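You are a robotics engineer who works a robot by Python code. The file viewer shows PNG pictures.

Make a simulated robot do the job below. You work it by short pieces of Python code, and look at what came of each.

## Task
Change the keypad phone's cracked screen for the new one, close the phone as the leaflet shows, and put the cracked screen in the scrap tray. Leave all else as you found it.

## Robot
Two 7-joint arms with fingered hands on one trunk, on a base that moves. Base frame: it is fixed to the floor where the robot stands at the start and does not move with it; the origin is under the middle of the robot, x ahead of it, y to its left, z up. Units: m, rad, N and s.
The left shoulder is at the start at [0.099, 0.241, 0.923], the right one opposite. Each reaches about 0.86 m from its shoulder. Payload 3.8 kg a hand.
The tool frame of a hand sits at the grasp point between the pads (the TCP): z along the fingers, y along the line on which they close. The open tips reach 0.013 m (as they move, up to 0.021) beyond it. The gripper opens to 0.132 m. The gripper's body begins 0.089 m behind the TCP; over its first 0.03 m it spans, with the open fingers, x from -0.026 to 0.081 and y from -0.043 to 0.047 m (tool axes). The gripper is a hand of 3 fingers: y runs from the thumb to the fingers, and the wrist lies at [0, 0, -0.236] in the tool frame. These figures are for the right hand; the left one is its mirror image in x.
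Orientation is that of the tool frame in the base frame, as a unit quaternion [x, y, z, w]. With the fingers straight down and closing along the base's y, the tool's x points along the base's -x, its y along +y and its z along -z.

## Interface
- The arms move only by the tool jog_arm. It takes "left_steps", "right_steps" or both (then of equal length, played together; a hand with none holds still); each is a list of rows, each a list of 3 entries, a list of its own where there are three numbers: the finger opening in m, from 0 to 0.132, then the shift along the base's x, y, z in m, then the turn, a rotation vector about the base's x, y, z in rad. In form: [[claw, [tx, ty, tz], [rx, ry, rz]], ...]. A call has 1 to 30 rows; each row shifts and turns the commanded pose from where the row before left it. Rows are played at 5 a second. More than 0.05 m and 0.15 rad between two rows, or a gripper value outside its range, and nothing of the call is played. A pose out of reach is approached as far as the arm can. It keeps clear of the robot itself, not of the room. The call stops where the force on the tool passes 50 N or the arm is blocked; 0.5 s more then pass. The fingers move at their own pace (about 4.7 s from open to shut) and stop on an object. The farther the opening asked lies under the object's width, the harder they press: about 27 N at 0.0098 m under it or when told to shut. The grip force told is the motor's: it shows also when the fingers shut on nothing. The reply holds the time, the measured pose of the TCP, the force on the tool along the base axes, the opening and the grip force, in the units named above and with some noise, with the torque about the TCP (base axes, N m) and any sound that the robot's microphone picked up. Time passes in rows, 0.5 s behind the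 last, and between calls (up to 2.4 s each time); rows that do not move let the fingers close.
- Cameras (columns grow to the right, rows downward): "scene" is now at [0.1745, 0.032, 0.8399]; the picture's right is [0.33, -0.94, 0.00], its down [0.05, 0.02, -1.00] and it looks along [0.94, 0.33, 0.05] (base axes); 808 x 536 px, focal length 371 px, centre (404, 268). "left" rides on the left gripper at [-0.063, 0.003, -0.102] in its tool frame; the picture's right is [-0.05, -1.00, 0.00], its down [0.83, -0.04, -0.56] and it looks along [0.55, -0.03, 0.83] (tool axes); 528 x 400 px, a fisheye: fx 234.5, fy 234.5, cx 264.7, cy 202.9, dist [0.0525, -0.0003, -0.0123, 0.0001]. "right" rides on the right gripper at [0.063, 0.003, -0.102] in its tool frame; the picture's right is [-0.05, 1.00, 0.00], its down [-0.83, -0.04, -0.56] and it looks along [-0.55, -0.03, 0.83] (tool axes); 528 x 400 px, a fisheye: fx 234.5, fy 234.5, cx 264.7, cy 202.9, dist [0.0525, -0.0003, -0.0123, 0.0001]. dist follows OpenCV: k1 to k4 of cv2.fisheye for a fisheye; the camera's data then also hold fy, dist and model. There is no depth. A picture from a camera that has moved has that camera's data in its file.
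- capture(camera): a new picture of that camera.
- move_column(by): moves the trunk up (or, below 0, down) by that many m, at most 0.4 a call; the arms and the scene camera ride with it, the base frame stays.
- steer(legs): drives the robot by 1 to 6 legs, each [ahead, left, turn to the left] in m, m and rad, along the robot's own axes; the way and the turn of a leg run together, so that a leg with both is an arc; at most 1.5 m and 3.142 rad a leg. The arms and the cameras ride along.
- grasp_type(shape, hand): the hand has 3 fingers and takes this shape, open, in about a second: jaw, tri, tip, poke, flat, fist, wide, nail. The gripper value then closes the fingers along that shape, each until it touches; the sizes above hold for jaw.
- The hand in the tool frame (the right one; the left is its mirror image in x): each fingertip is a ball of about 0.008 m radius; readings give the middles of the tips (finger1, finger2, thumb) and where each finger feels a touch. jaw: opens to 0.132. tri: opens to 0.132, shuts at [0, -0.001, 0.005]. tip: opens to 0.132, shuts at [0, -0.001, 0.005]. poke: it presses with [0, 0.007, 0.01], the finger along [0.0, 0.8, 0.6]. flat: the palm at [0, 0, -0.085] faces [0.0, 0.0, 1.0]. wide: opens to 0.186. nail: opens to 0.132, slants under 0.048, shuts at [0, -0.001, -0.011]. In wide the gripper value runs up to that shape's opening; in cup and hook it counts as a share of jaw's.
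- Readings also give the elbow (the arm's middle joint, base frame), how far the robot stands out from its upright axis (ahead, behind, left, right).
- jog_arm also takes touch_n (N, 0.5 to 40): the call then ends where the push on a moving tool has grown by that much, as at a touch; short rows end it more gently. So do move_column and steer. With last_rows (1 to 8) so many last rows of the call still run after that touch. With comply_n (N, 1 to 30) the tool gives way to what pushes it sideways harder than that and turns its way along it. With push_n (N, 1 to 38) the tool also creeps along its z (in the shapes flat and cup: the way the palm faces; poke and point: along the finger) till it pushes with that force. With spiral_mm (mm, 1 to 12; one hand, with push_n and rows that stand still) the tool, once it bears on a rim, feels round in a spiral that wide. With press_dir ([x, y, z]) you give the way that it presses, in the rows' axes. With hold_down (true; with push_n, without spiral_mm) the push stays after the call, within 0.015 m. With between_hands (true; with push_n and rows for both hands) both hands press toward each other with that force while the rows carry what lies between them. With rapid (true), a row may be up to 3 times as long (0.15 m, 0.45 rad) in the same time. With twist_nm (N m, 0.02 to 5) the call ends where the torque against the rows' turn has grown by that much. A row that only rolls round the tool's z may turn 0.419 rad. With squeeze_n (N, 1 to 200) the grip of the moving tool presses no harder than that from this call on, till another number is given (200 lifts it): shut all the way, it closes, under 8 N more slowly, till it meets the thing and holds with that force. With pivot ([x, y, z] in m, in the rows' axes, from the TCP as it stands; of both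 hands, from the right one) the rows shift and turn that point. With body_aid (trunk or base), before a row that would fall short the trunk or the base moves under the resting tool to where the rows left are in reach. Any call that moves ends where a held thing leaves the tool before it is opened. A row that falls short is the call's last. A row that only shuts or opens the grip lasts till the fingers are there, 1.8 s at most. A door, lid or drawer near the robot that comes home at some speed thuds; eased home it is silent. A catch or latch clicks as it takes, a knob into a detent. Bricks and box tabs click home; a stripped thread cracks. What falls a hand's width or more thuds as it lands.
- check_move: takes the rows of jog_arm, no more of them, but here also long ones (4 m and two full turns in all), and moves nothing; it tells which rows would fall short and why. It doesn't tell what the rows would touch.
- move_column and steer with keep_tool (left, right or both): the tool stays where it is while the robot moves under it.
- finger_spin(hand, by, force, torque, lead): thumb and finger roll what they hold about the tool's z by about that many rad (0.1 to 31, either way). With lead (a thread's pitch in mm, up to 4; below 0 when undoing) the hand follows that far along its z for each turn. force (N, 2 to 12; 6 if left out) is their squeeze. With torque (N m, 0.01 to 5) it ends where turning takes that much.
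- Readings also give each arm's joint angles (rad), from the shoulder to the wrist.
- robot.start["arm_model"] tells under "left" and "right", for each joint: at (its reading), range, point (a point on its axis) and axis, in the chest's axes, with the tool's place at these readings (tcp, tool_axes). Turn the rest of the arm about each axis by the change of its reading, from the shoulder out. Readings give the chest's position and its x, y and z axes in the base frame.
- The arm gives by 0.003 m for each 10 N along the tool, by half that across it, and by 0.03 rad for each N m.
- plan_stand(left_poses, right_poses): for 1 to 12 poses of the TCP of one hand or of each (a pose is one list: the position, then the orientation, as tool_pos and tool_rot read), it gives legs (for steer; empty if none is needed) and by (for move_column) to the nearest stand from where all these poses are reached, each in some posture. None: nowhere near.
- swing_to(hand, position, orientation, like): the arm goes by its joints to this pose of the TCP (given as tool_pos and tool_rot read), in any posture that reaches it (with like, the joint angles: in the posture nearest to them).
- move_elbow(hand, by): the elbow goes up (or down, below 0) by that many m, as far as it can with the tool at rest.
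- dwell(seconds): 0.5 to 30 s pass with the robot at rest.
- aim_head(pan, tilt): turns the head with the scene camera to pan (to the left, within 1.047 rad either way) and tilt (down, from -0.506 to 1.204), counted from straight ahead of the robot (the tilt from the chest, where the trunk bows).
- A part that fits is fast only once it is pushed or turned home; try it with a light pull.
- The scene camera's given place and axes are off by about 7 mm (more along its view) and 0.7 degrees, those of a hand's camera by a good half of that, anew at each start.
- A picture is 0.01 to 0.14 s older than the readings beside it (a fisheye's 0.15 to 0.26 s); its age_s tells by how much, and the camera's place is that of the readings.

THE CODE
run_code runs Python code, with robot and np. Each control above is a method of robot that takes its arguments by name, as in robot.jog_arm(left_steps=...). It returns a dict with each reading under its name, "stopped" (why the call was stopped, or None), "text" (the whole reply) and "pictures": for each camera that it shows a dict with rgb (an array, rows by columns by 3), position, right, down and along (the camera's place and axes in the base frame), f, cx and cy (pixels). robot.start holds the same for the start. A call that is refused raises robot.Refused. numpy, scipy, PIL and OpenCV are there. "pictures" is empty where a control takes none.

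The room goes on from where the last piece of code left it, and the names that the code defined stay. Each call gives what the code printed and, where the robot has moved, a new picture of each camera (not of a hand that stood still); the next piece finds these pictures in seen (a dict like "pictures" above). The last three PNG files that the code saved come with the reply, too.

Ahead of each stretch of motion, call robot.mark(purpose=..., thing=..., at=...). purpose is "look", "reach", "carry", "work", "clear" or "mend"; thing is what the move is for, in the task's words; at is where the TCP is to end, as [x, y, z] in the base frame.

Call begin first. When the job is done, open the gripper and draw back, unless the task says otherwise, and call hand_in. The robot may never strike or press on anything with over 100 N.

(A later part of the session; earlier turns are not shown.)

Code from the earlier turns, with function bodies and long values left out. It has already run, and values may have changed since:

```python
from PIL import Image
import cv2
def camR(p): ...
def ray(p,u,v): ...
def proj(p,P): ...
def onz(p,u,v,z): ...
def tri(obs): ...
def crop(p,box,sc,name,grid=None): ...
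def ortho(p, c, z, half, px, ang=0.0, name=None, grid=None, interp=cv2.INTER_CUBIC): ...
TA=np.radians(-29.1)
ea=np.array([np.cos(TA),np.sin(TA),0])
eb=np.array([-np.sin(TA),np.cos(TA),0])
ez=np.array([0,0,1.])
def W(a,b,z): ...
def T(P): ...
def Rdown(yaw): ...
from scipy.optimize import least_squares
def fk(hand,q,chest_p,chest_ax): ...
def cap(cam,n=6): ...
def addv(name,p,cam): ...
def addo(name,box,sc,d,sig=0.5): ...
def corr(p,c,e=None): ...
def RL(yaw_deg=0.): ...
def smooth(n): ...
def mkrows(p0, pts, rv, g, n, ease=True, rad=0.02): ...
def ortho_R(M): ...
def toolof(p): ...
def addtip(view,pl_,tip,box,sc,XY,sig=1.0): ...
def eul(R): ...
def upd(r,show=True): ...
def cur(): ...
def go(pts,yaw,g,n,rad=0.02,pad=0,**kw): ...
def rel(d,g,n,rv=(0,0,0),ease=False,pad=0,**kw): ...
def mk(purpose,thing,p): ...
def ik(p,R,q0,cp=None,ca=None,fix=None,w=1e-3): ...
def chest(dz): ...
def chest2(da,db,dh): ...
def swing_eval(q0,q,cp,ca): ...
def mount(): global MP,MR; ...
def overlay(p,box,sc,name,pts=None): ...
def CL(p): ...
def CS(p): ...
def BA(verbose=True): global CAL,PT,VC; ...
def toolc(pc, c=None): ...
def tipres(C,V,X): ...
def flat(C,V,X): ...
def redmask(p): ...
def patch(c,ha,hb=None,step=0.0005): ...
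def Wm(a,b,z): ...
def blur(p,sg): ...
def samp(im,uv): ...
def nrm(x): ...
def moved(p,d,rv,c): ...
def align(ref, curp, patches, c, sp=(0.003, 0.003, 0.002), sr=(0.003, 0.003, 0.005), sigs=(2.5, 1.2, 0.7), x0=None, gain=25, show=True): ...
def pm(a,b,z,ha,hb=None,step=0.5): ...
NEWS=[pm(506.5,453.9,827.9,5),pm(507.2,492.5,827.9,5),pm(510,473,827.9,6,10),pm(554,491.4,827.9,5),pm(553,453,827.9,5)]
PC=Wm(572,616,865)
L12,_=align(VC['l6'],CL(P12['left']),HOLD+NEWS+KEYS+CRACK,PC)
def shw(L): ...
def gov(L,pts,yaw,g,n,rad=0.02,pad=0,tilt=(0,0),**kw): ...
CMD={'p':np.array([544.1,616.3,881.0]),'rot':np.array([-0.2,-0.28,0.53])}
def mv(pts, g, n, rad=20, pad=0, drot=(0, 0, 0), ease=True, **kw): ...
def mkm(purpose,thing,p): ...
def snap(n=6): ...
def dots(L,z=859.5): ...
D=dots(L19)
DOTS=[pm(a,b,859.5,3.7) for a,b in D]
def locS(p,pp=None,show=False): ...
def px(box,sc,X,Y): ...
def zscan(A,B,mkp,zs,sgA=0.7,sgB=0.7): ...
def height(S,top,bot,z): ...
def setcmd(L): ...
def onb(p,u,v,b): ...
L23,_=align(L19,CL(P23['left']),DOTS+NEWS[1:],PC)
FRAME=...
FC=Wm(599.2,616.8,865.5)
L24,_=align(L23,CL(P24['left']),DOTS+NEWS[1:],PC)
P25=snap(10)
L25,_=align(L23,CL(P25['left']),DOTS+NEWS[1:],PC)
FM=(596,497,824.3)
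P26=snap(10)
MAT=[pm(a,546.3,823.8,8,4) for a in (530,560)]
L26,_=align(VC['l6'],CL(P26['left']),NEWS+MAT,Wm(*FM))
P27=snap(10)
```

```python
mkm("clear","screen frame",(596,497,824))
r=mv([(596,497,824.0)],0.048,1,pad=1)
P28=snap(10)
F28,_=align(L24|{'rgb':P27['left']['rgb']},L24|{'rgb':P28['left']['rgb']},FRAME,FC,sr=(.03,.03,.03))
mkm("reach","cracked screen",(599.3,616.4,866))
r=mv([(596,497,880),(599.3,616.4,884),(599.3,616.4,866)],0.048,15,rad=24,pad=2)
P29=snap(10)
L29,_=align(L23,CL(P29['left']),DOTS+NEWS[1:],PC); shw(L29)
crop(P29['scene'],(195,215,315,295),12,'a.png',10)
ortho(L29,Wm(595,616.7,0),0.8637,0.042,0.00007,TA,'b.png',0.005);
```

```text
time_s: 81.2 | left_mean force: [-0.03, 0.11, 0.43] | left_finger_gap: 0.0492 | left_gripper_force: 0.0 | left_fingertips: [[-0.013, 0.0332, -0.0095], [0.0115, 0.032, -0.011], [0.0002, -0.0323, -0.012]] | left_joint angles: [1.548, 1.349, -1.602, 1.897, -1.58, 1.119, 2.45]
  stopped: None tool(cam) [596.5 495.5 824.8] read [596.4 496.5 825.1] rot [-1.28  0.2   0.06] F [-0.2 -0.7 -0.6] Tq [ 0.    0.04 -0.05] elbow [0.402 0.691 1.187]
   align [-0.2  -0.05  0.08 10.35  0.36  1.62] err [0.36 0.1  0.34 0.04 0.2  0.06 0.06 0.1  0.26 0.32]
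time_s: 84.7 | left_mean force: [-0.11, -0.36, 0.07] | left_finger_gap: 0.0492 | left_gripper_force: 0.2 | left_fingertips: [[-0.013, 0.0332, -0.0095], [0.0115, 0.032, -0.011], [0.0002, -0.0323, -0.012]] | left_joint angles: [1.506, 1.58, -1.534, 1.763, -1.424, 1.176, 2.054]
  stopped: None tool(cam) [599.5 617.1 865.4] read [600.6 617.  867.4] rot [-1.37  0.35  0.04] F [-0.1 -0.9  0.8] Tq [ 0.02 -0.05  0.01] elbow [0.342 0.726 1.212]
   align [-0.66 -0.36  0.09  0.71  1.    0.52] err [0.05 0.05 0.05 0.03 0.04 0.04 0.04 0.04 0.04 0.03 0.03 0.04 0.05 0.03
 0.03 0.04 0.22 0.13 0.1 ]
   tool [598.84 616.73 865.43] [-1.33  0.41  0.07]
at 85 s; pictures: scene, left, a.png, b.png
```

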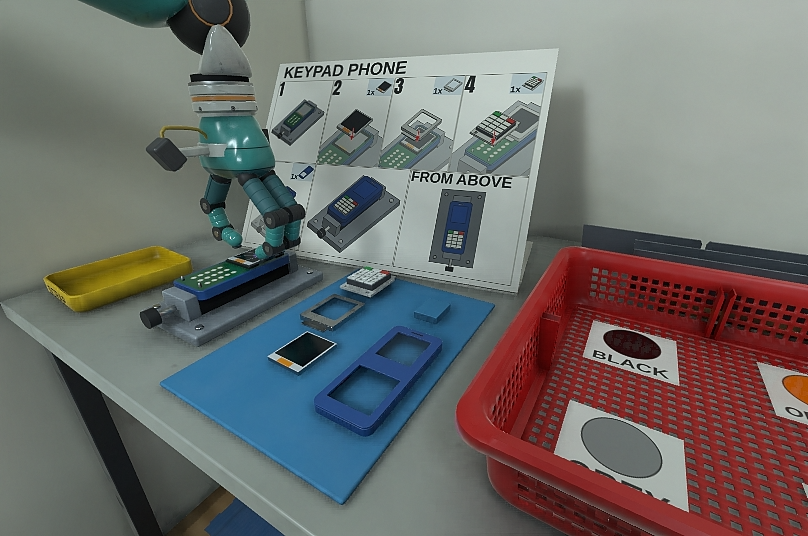

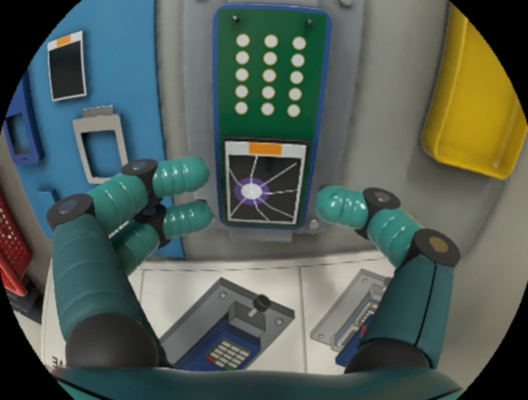

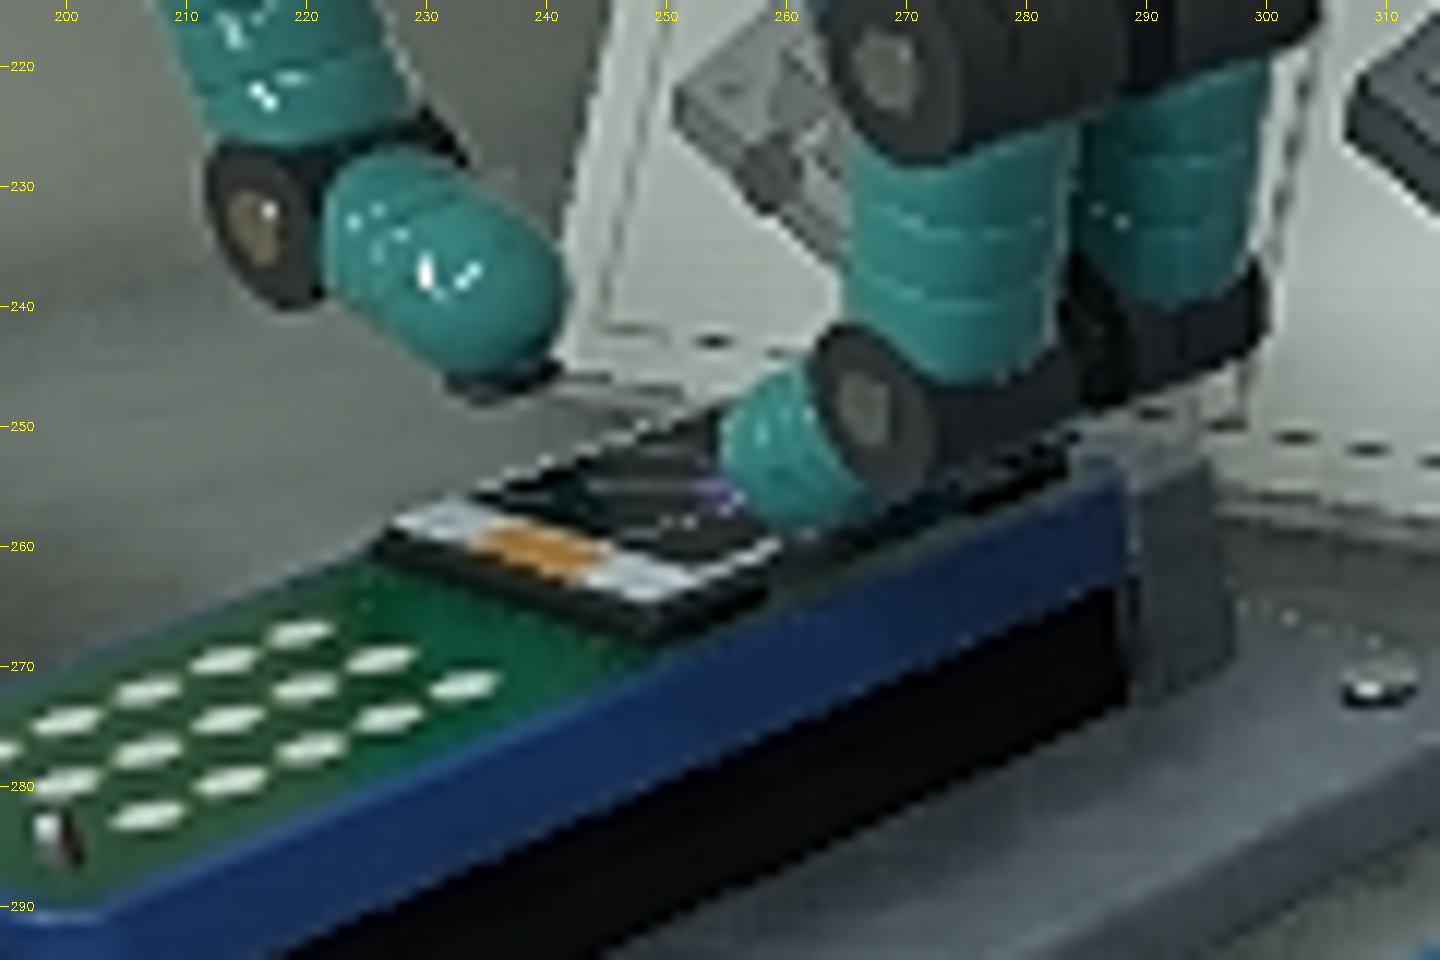

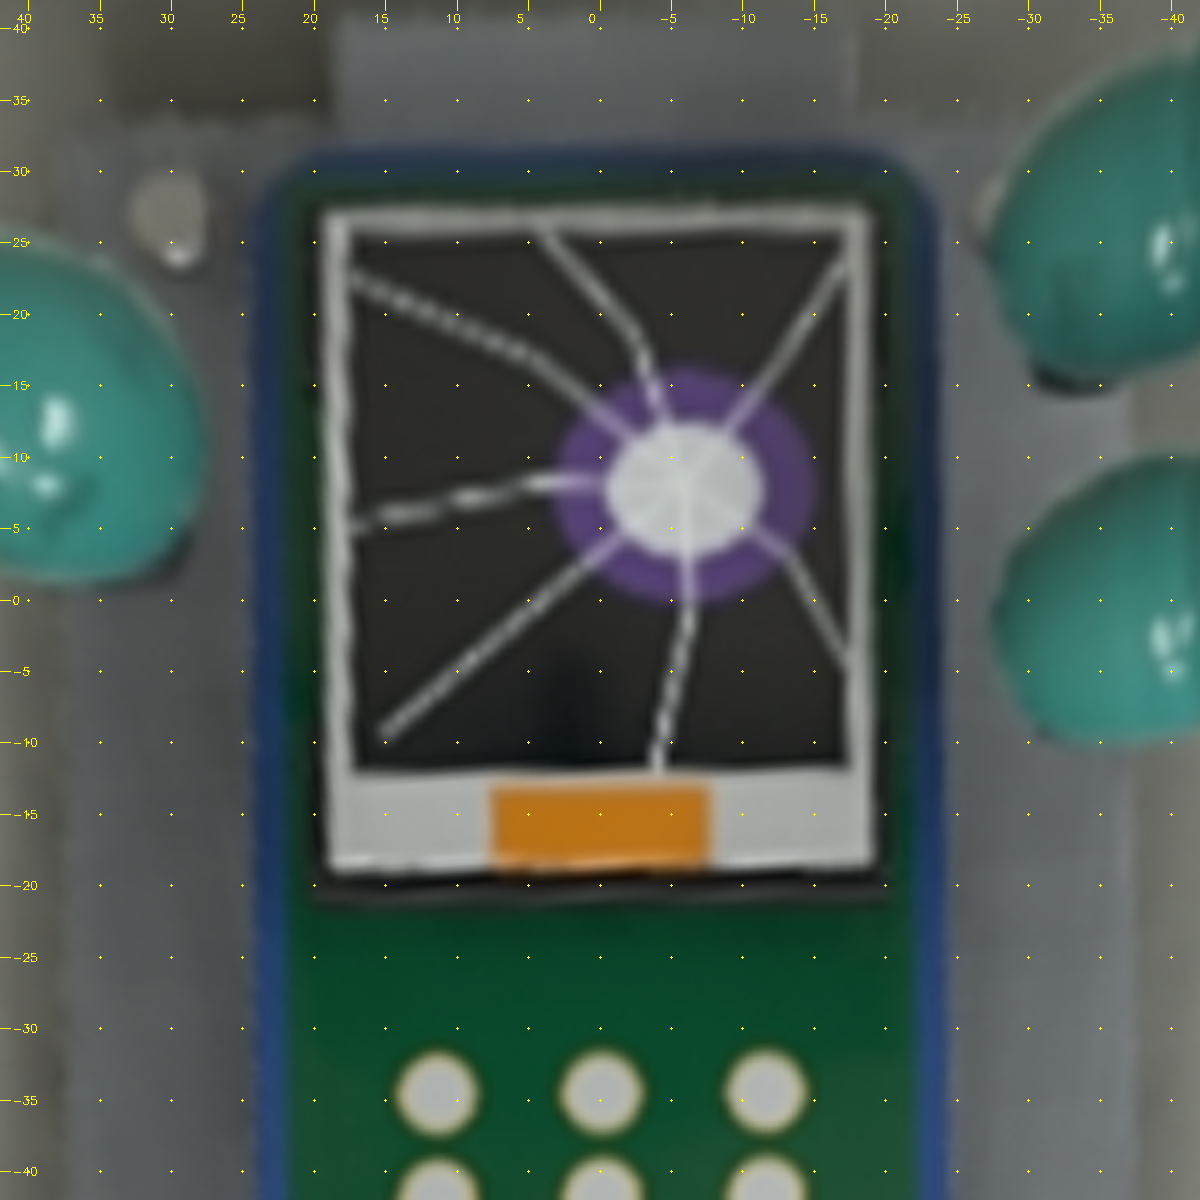

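```python
S29=locS(P29['scene']); S26=locS(P26['scene'])
def pnp(p,obs,sp=2,sr=5):
    def f(x):
        q=moved(p,Wm(*x[:3]),Wm(*x[3:]),p['position']); return np.r_[np.ravel([(proj(q,X)-uv)/0.4 for X,uv in obs]),x[:3]/sp,x[3:]/sr]
    so=least_squares(f,np.zeros(6),loss='soft_l1'); x=so.x; print('   pnp',x.round(2),(so.fun[:-6]*0.4).round(1))
    return moved(p,Wm(*x[:3]),Wm(*x[3:]),p['position'])
b=(0,0)
L27=pnp(CL(P27['left']),[(PT['nFL'],px(b,3,764,308)),(PT['nFR'],px(b,3,502,302)),(PT['crack'],px(b,3,1444,765)),(Wm(*D[0],859.6),px(b,3,1522,537)),(Wm(*D[2],859.6),px(b,3,1558,546)),(Wm(*D[10],859.6),px(b,3,1573,396)),(PT['scNR'],px(b,3,1391,64)),(PT['mFL']+ez*0.0015,px(b,3,963,920))])
shw(L27)
def side(p,b,a0,a1,z0,z1,pxs=0.05):
    A,Z=np.meshgrid(np.arange(a0,a1,pxs),np.arange(z1,z0,-pxs))
    P=(A[...,None]*ea+b*eb+Z[...,None]*ez)/1000; uv=proj(p,P).astype(np.float32)
    im=cv2.remap(p['rgb'],uv[...,0],uv[...,1],cv2.INTER_CUBIC); im=(255*(im/255.)**0.55).astype(np.uint8)
    for a in range(int(np.ceil(a0/5))*5,int(a1),5):
        x=int((a-a0)/pxs); cv2.putText(im,str(a),(x-12,12),0,0.4,(255,255,0),1)
        for z in range(int(z0)+1,int(z1)): cv2.circle(im,(x,int((z1-z)/pxs)),1,(255,255,0),-1)
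    for z in range(int(z0)+1,int(z1),2): cv2.putText(im,str(z),(0,int((z1-z)/pxs)+4),0,0.4,(255,255,0),1)
    return im
Image.fromarray(np.vstack([side(L27,595.9,565,635,854,868),side(S26,595.9,565,635,854,868),side(S29,595.9,565,635,854,868),side(locS(P25['scene']),595.9,565,635,854,868)])).save('a.png')
im=ortho(L29,Wm(595,616.7,0),0.8615,0.042,0.00007,TA,None,0.005); Image.fromarray((255*(im/255.)**0.5).astype(np.uint8)).save('b.png')
```

```text
pnp [-1.27  1.94 -0.77 -6.56 -2.98  1.79] [ 0.7  0.5  0.   0.  -0.6 -0.2  0.1 -0.  -0.1 -0.2  0.1  0.   0.1 -0.9
 -2.2  0.8]
   tool [595.53 496.81 824.55] [-1.68  0.02  0.17]
at 85 s; pictures: a.png, b.png
```

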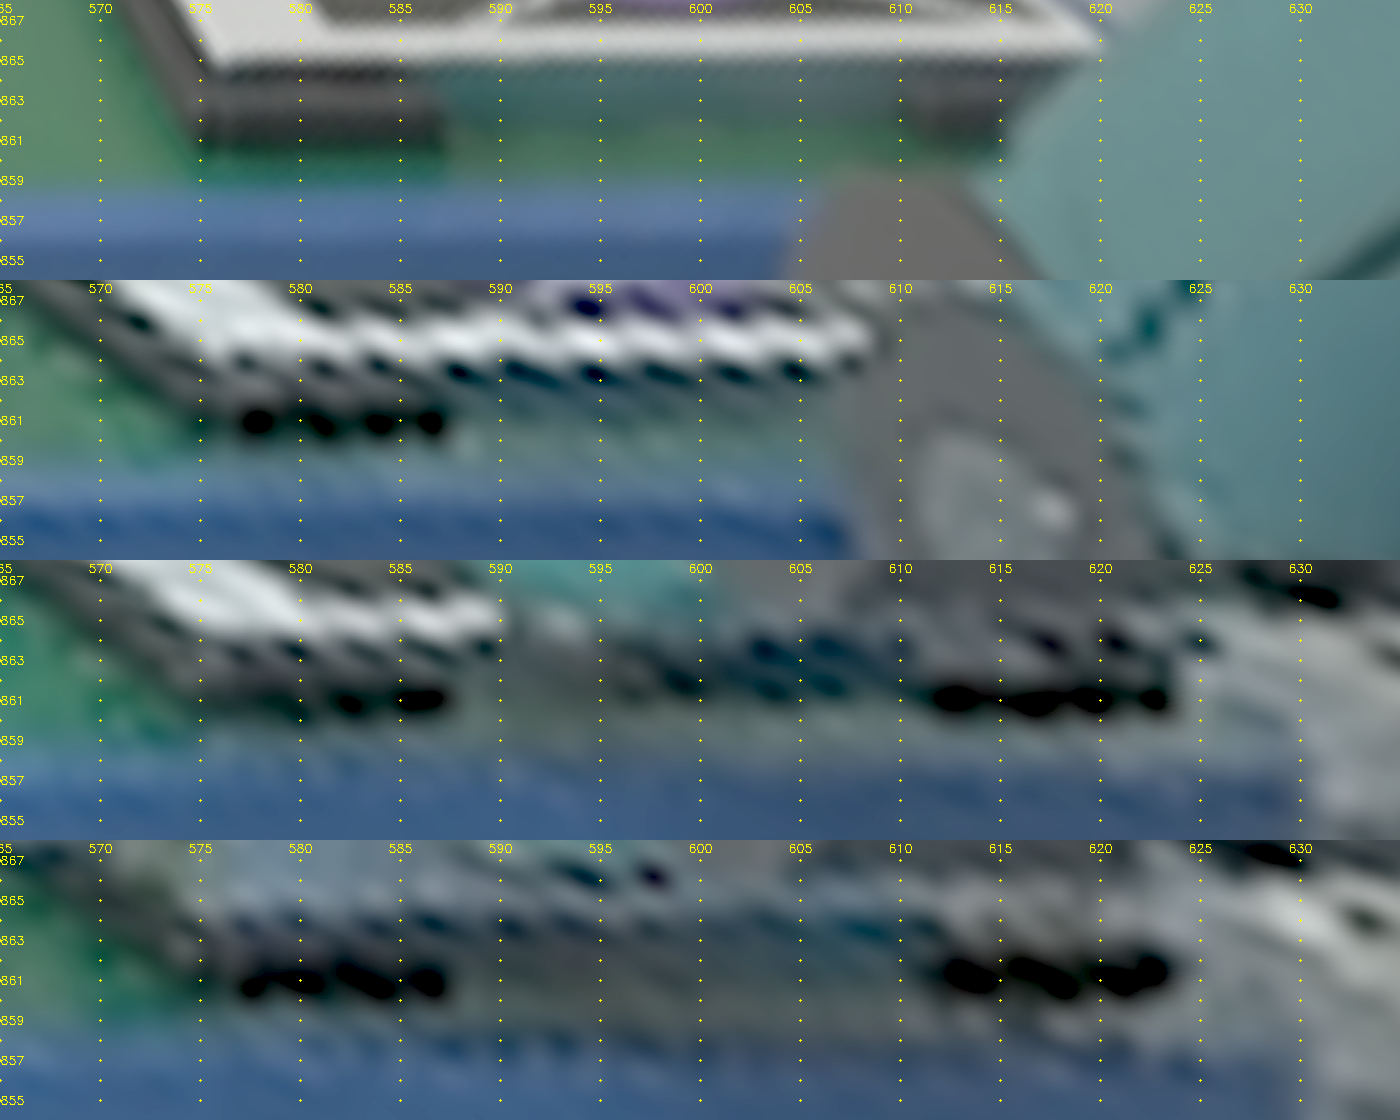

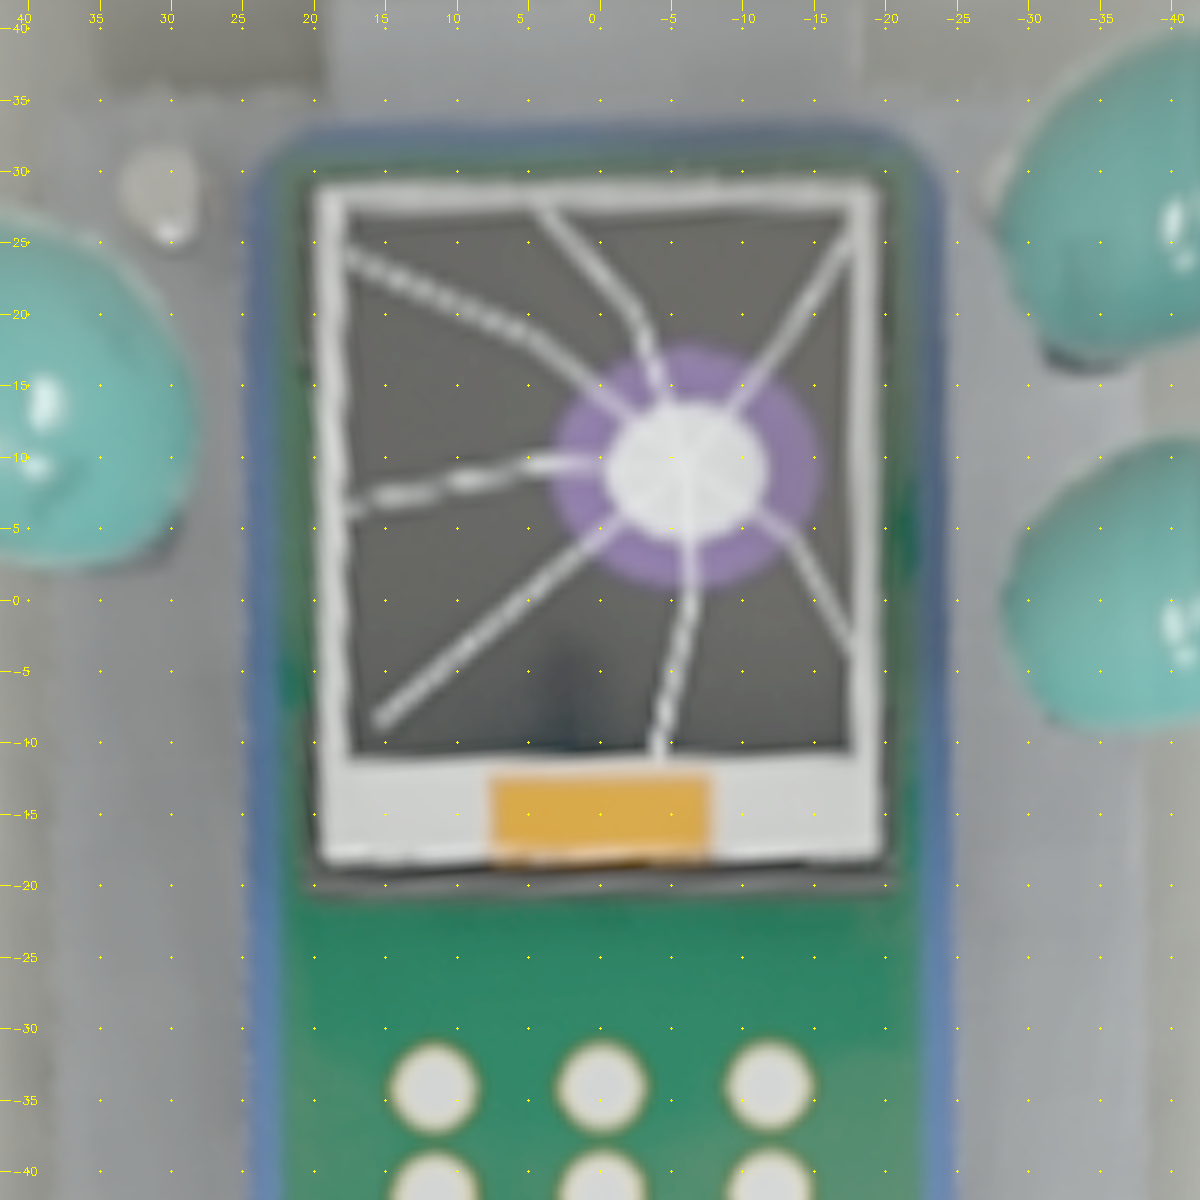

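```python
CMD['p']=np.array([599.0,616.6,865.6])
SG=(605.3,617.0,857.0)
mkm("reach","cracked screen",SG)
r=mv([(605.3,617.0,864),SG],0.0405,6,rad=3,pad=3,drot=(-1.7,-0.1,2.1))
P30=snap(10)
L30,_=align(L29,CL(P30['left']),DOTS+NEWS[1:],PC); shw(L30)
crop(P30['scene'],(195,215,315,295),12,'a.png',10)
def gam(im,name,g=0.6): Image.fromarray((255*(im/255.)**g).astype(np.uint8)).save(name)
gam(ortho(L30,Wm(600,616.7,0),0.8615,0.042,0.00007,TA,None,0.005),'b.png')
```

```text
time_s: 86.6 | left_mean force: [0.03, -0.1, -0.51] | left_finger_gap: 0.041 | left_gripper_force: 0.1 | left_fingertips: [[-0.0114, 0.0269, -0.0119], [0.0115, 0.0278, -0.0107], [0.0009, -0.0288, -0.0119]] | left_joint angles: [1.529, 1.562, -1.588, 1.724, -1.389, 1.131, 2.054]
  stopped: None tool(cam) [606.8 616.1 858.5] read [606.4 616.7 858.6] rot [-2.8  -0.09  2.19] F [ 0.7 -0.1  0.5] Tq [-0.01  0.   -0.02] elbow [0.349 0.725 1.211]
   align [-1.39  0.34 -1.17  0.17  2.69  0.73] err [0.09 0.08 0.08 0.04 0.06 0.05 0.04 0.04 0.05 0.08 0.04 0.06 0.03 0.07
 0.05 0.05 1.13 0.13 0.1 ]
   tool [605.41 616.49 857.23] [-2.79  0.07  2.23]
at 87 s; pictures: scene, left, a.png, b.png
```

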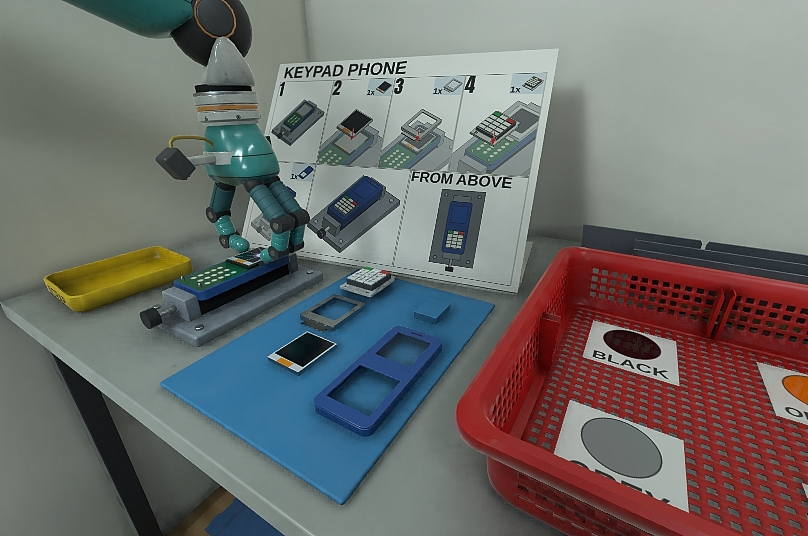

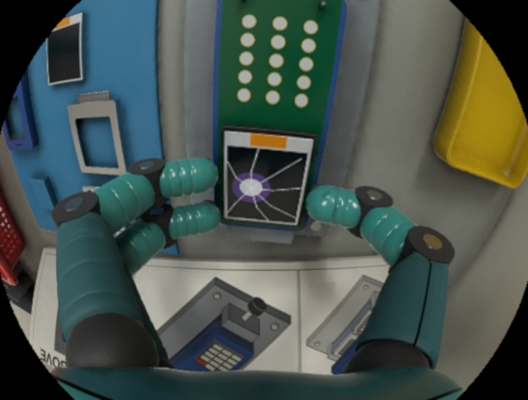

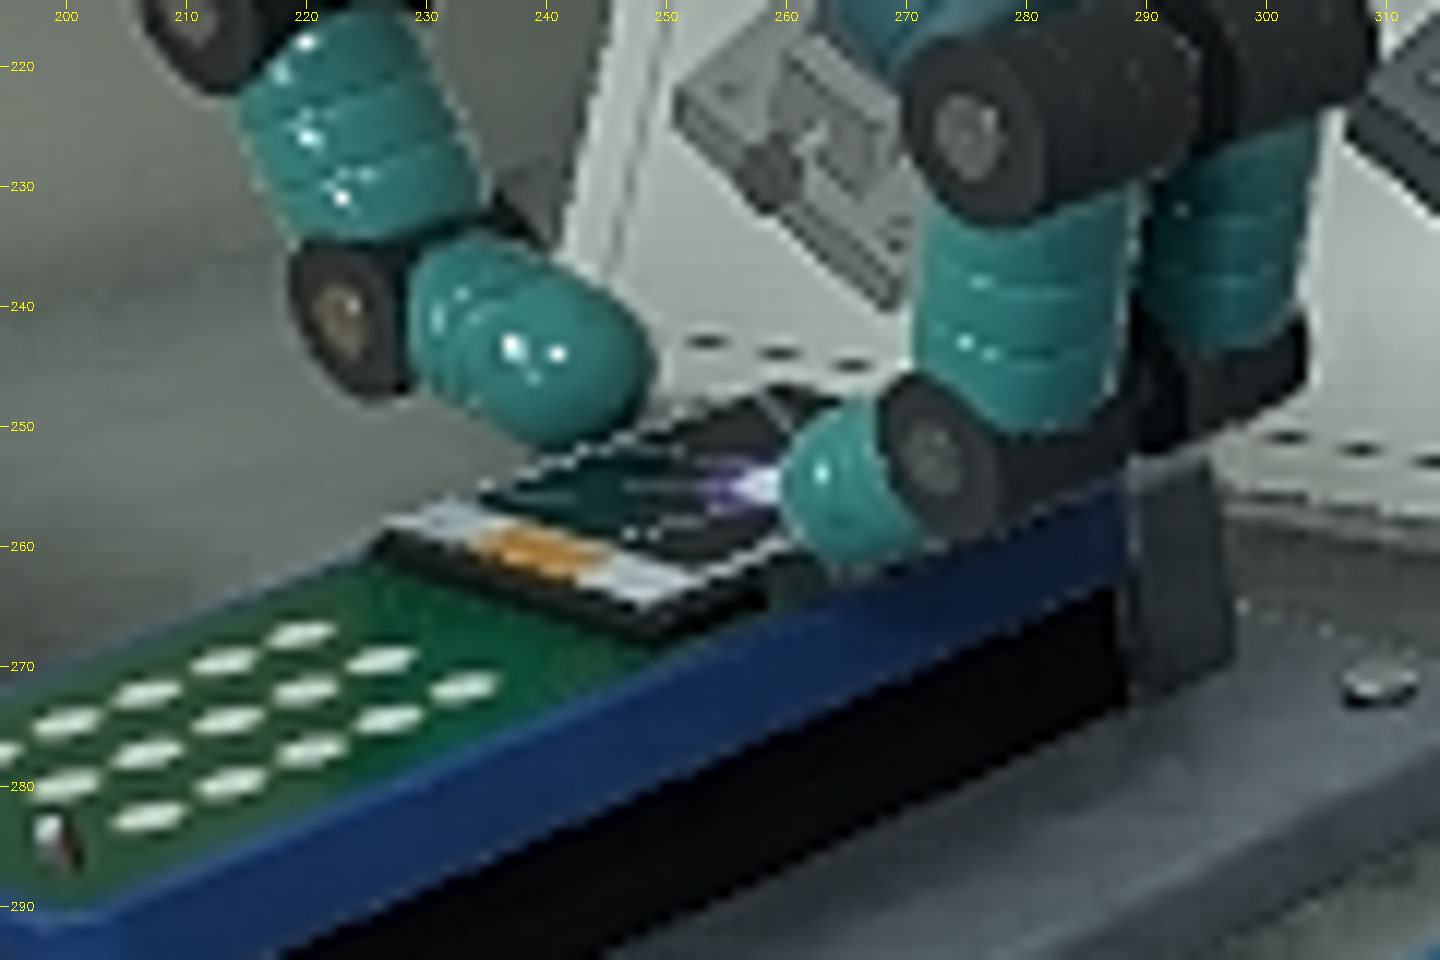

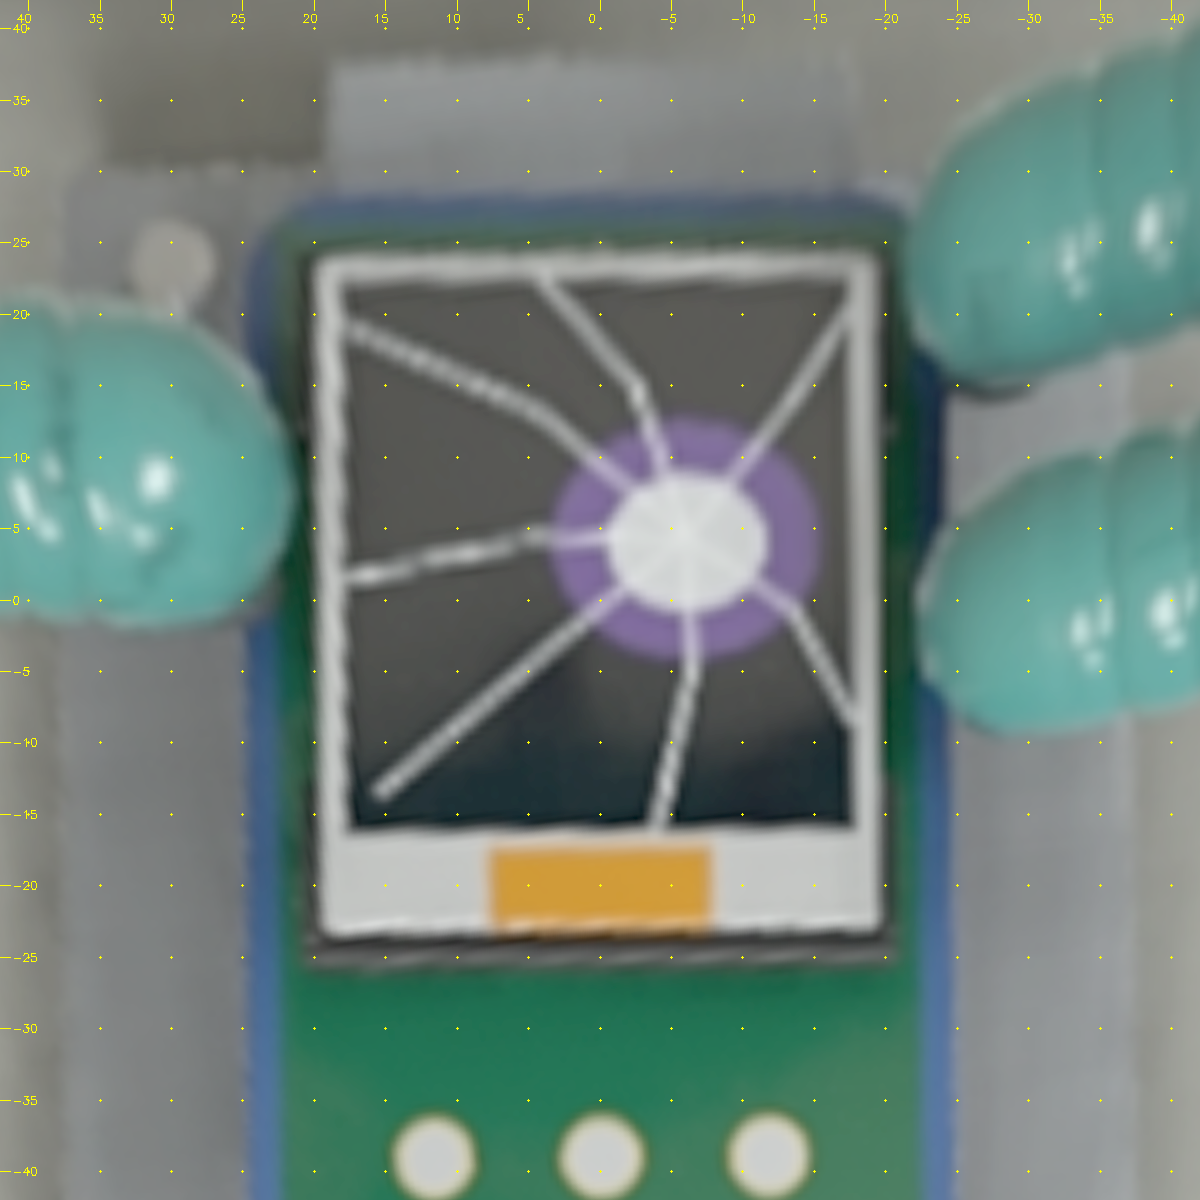

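```python
r=mv([(605.3,617.5,856.5)],0.026,1,pad=5,squeeze_n=6)
P31=snap(10)
L31,_=align(L30,CL(P31['left']),DOTS+NEWS[3:],PC); shw(L31)
SCR=[pm(a,b,863.7,3) for a in (583,621) for b in (599.5,634)]+[pm(580,b,863.7,3) for b in (609,624.3)]+[pm(602.7,610.8,863.8,9)]
SC=Wm(599.3,616.8,863.7)
_=align(L30,L31,SCR,SC,sr=(.03,.03,.03))
crop(P31['scene'],(195,215,315,295),12,'a.png',10)
gam(ortho(L31,Wm(600,616.7,0),0.8615,0.042,0.00007,TA,None,0.005),'b.png')
```

```text
time_s: 88.6 | left_mean force: [-0.66, -2.91, 1.41] | left_finger_gap: 0.0332 | left_gripper_force: 6.1 | left_fingertips: [[-0.0119, 0.0231, -0.0114], [0.0123, 0.0245, -0.0103], [0.0003, -0.0254, -0.0126]] | left_touch: [[-0.0083, 0.0191, -0.0034], [0.0154, 0.0206, -0.0024], [-0.003, -0.0186, -0.0056]] | left_joint angles: [1.527, 1.562, -1.588, 1.726, -1.389, 1.129, 2.053]
  stopped: None tool(cam) [606.4 615.9 858.1] read [606.1 616.5 858.2] rot [-2.81 -0.08  2.1 ] F [ 0.9 -2.6  1.1] Tq [ 0.01  0.02 -0.02] elbow [0.346 0.724 1.212]
   align [-1.33  0.31 -1.13  0.12  0.78  0.44] err [0.03 0.04 0.02 0.03 0.04 0.02 0.02 0.03 0.02 0.03 0.03 0.04 0.02 0.03
 0.02 0.08 0.07]
   tool [605.09 616.23 856.93] [-2.8  -0.04  2.12]
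   align [ 0.05  0.08  0.06  6.27  7.04 15.82] err [0.08 0.06 1.21 0.24 0.12 0.07 0.16]
at 89 s; pictures: scene, left, a.png, b.png
```

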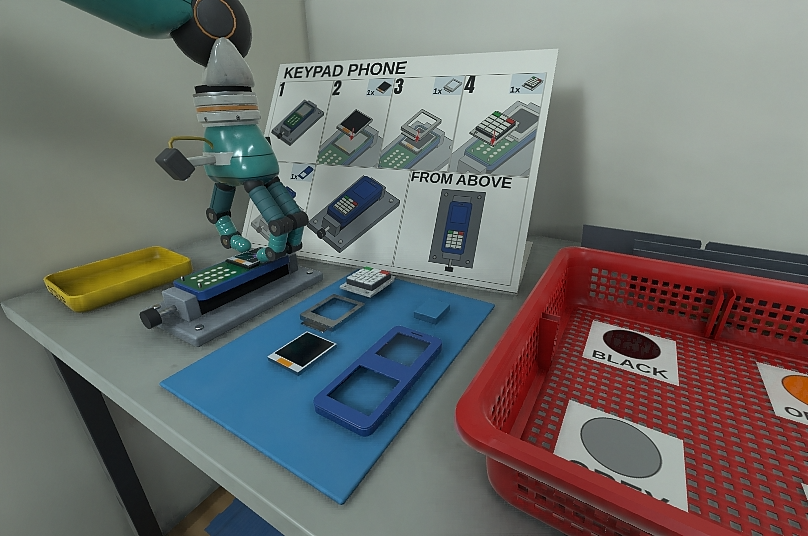

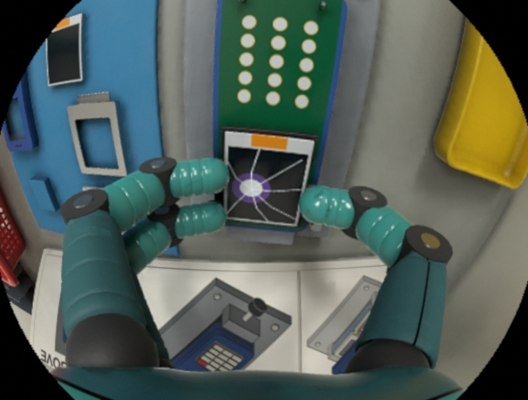

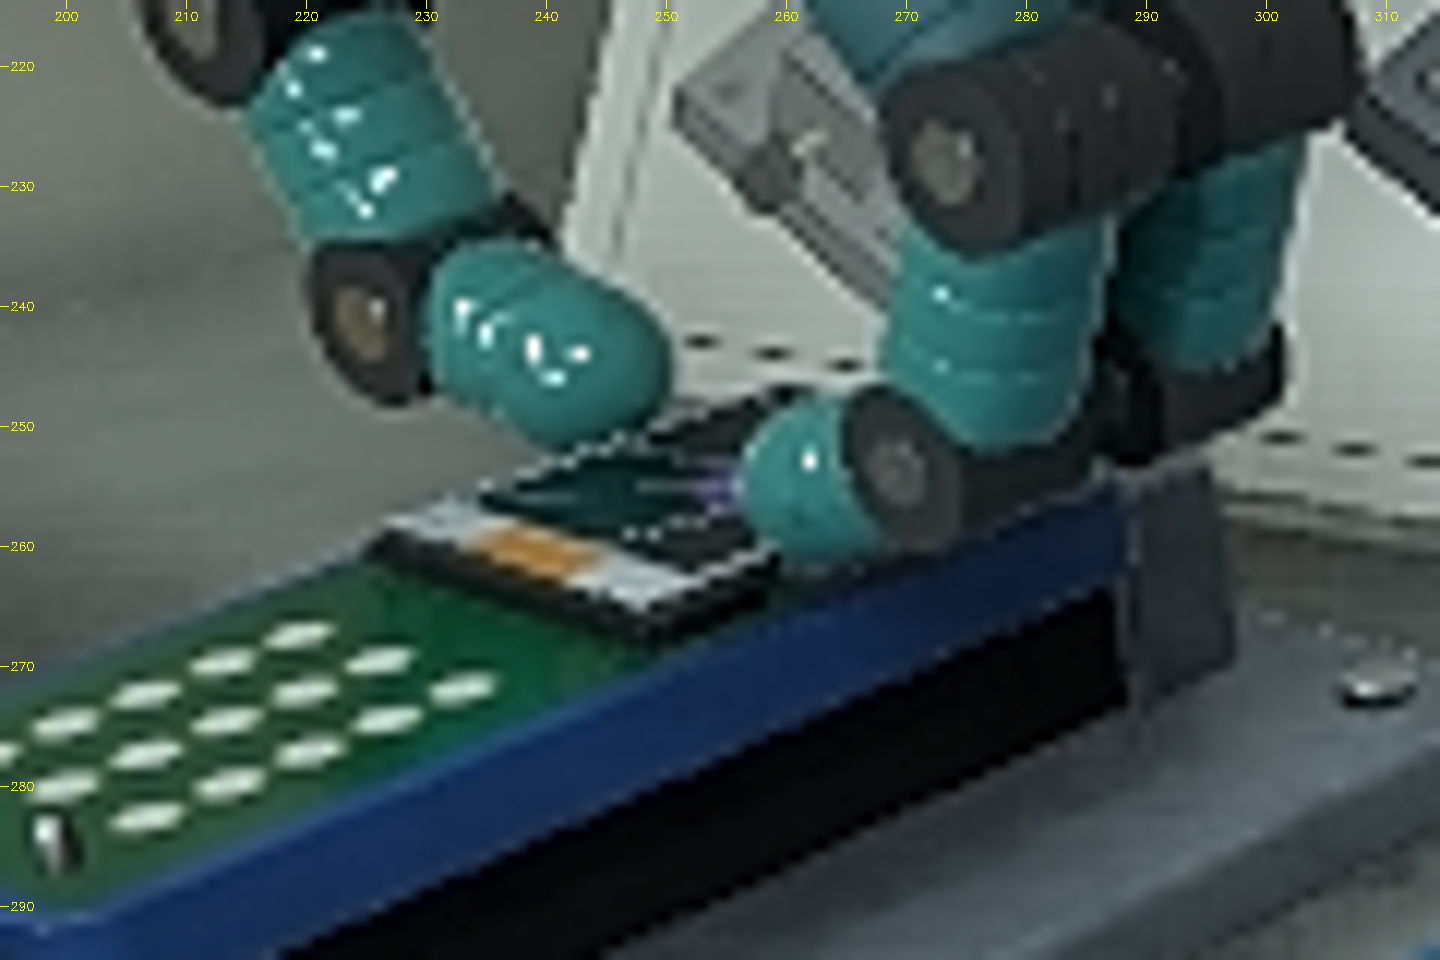

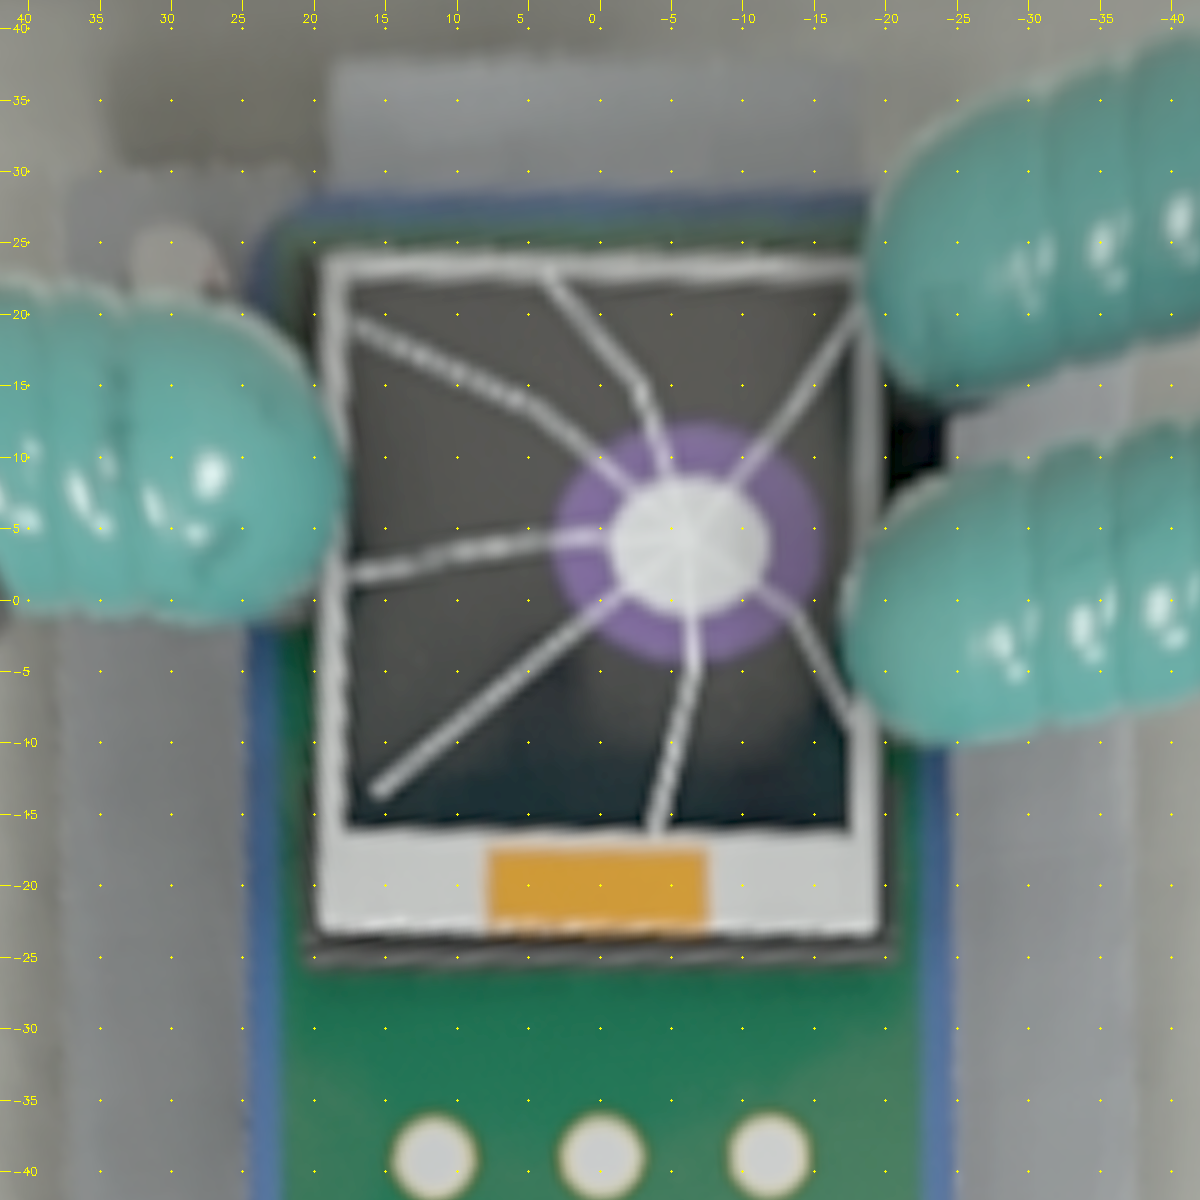

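```python
mkm("carry","cracked screen",(605.3,617.0,866))
r=mv([(605.3,617.0,866)],0.026,6,pad=2)
P32=snap(10)
L32,_=align(L30,CL(P32['left']),DOTS+NEWS[3:],PC); shw(L32)
_=align(L31,L31|{'rgb':L32['rgb']},SCR,SC,sr=(.03,.03,.03))
crop(P32['scene'],(195,215,315,295),12,'a.png',10)
gam(ortho(L31|{'rgb':L32['rgb']},Wm(600,616.7,0),0.8615,0.042,0.00007,TA,None,0.005),'b.png')
ortho(L12,Wm(520,770,0),0.84,0.1,0.0002,TA,'c.png',0.02)
print('tray rim',zscan(L12,VC['l2'],lambda z:pm(520,770,z,70,55,1),np.arange(820,860,.5),2,0.5))
```

```text
time_s: 90.3 | left_mean force: [0.29, 0.04, -0.15] | left_finger_gap: 0.0308 | left_gripper_force: 5.8 | left_fingertips: [[-0.0119, 0.0231, -0.0114], [0.0128, 0.0221, -0.0116], [0.0005, -0.0264, -0.0115]] | left_touch: [[-0.0084, 0.0184, -0.003], [0.0144, 0.0184, -0.0042], [-0.0041, -0.0203, -0.0024]] | left_joint angles: [1.539, 1.573, -1.578, 1.73, -1.382, 1.15, 2.053]
  stopped: None tool(cam) [607.3 616.4 867.4] read [607.6 616.3 868.4] rot [-2.79 -0.06  2.21] F [-0.2  0.2 -0.1] Tq [0.   0.01 0.  ] elbow [0.347 0.726 1.216]
   align [-1.79  0.61 -1.    0.38  0.44  0.36] err [0.05 0.05 0.04 0.03 0.04 0.04 0.04 0.05 0.04 0.04 0.04 0.04 0.03 0.04
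 0.04 0.06 0.1 ]
   tool [605.55 617.   866.35] [-2.77 -0.03  2.23]
   align [  0.07  -0.65   1.31  29.94  25.69 -32.29] err [0.1  0.13 0.55 0.9  0.1  0.08 0.1 ]
tray rim (np.float64(823.5), np.float64(0.851))
at 90 s; pictures: scene, left, a.png, b.png, c.png
```

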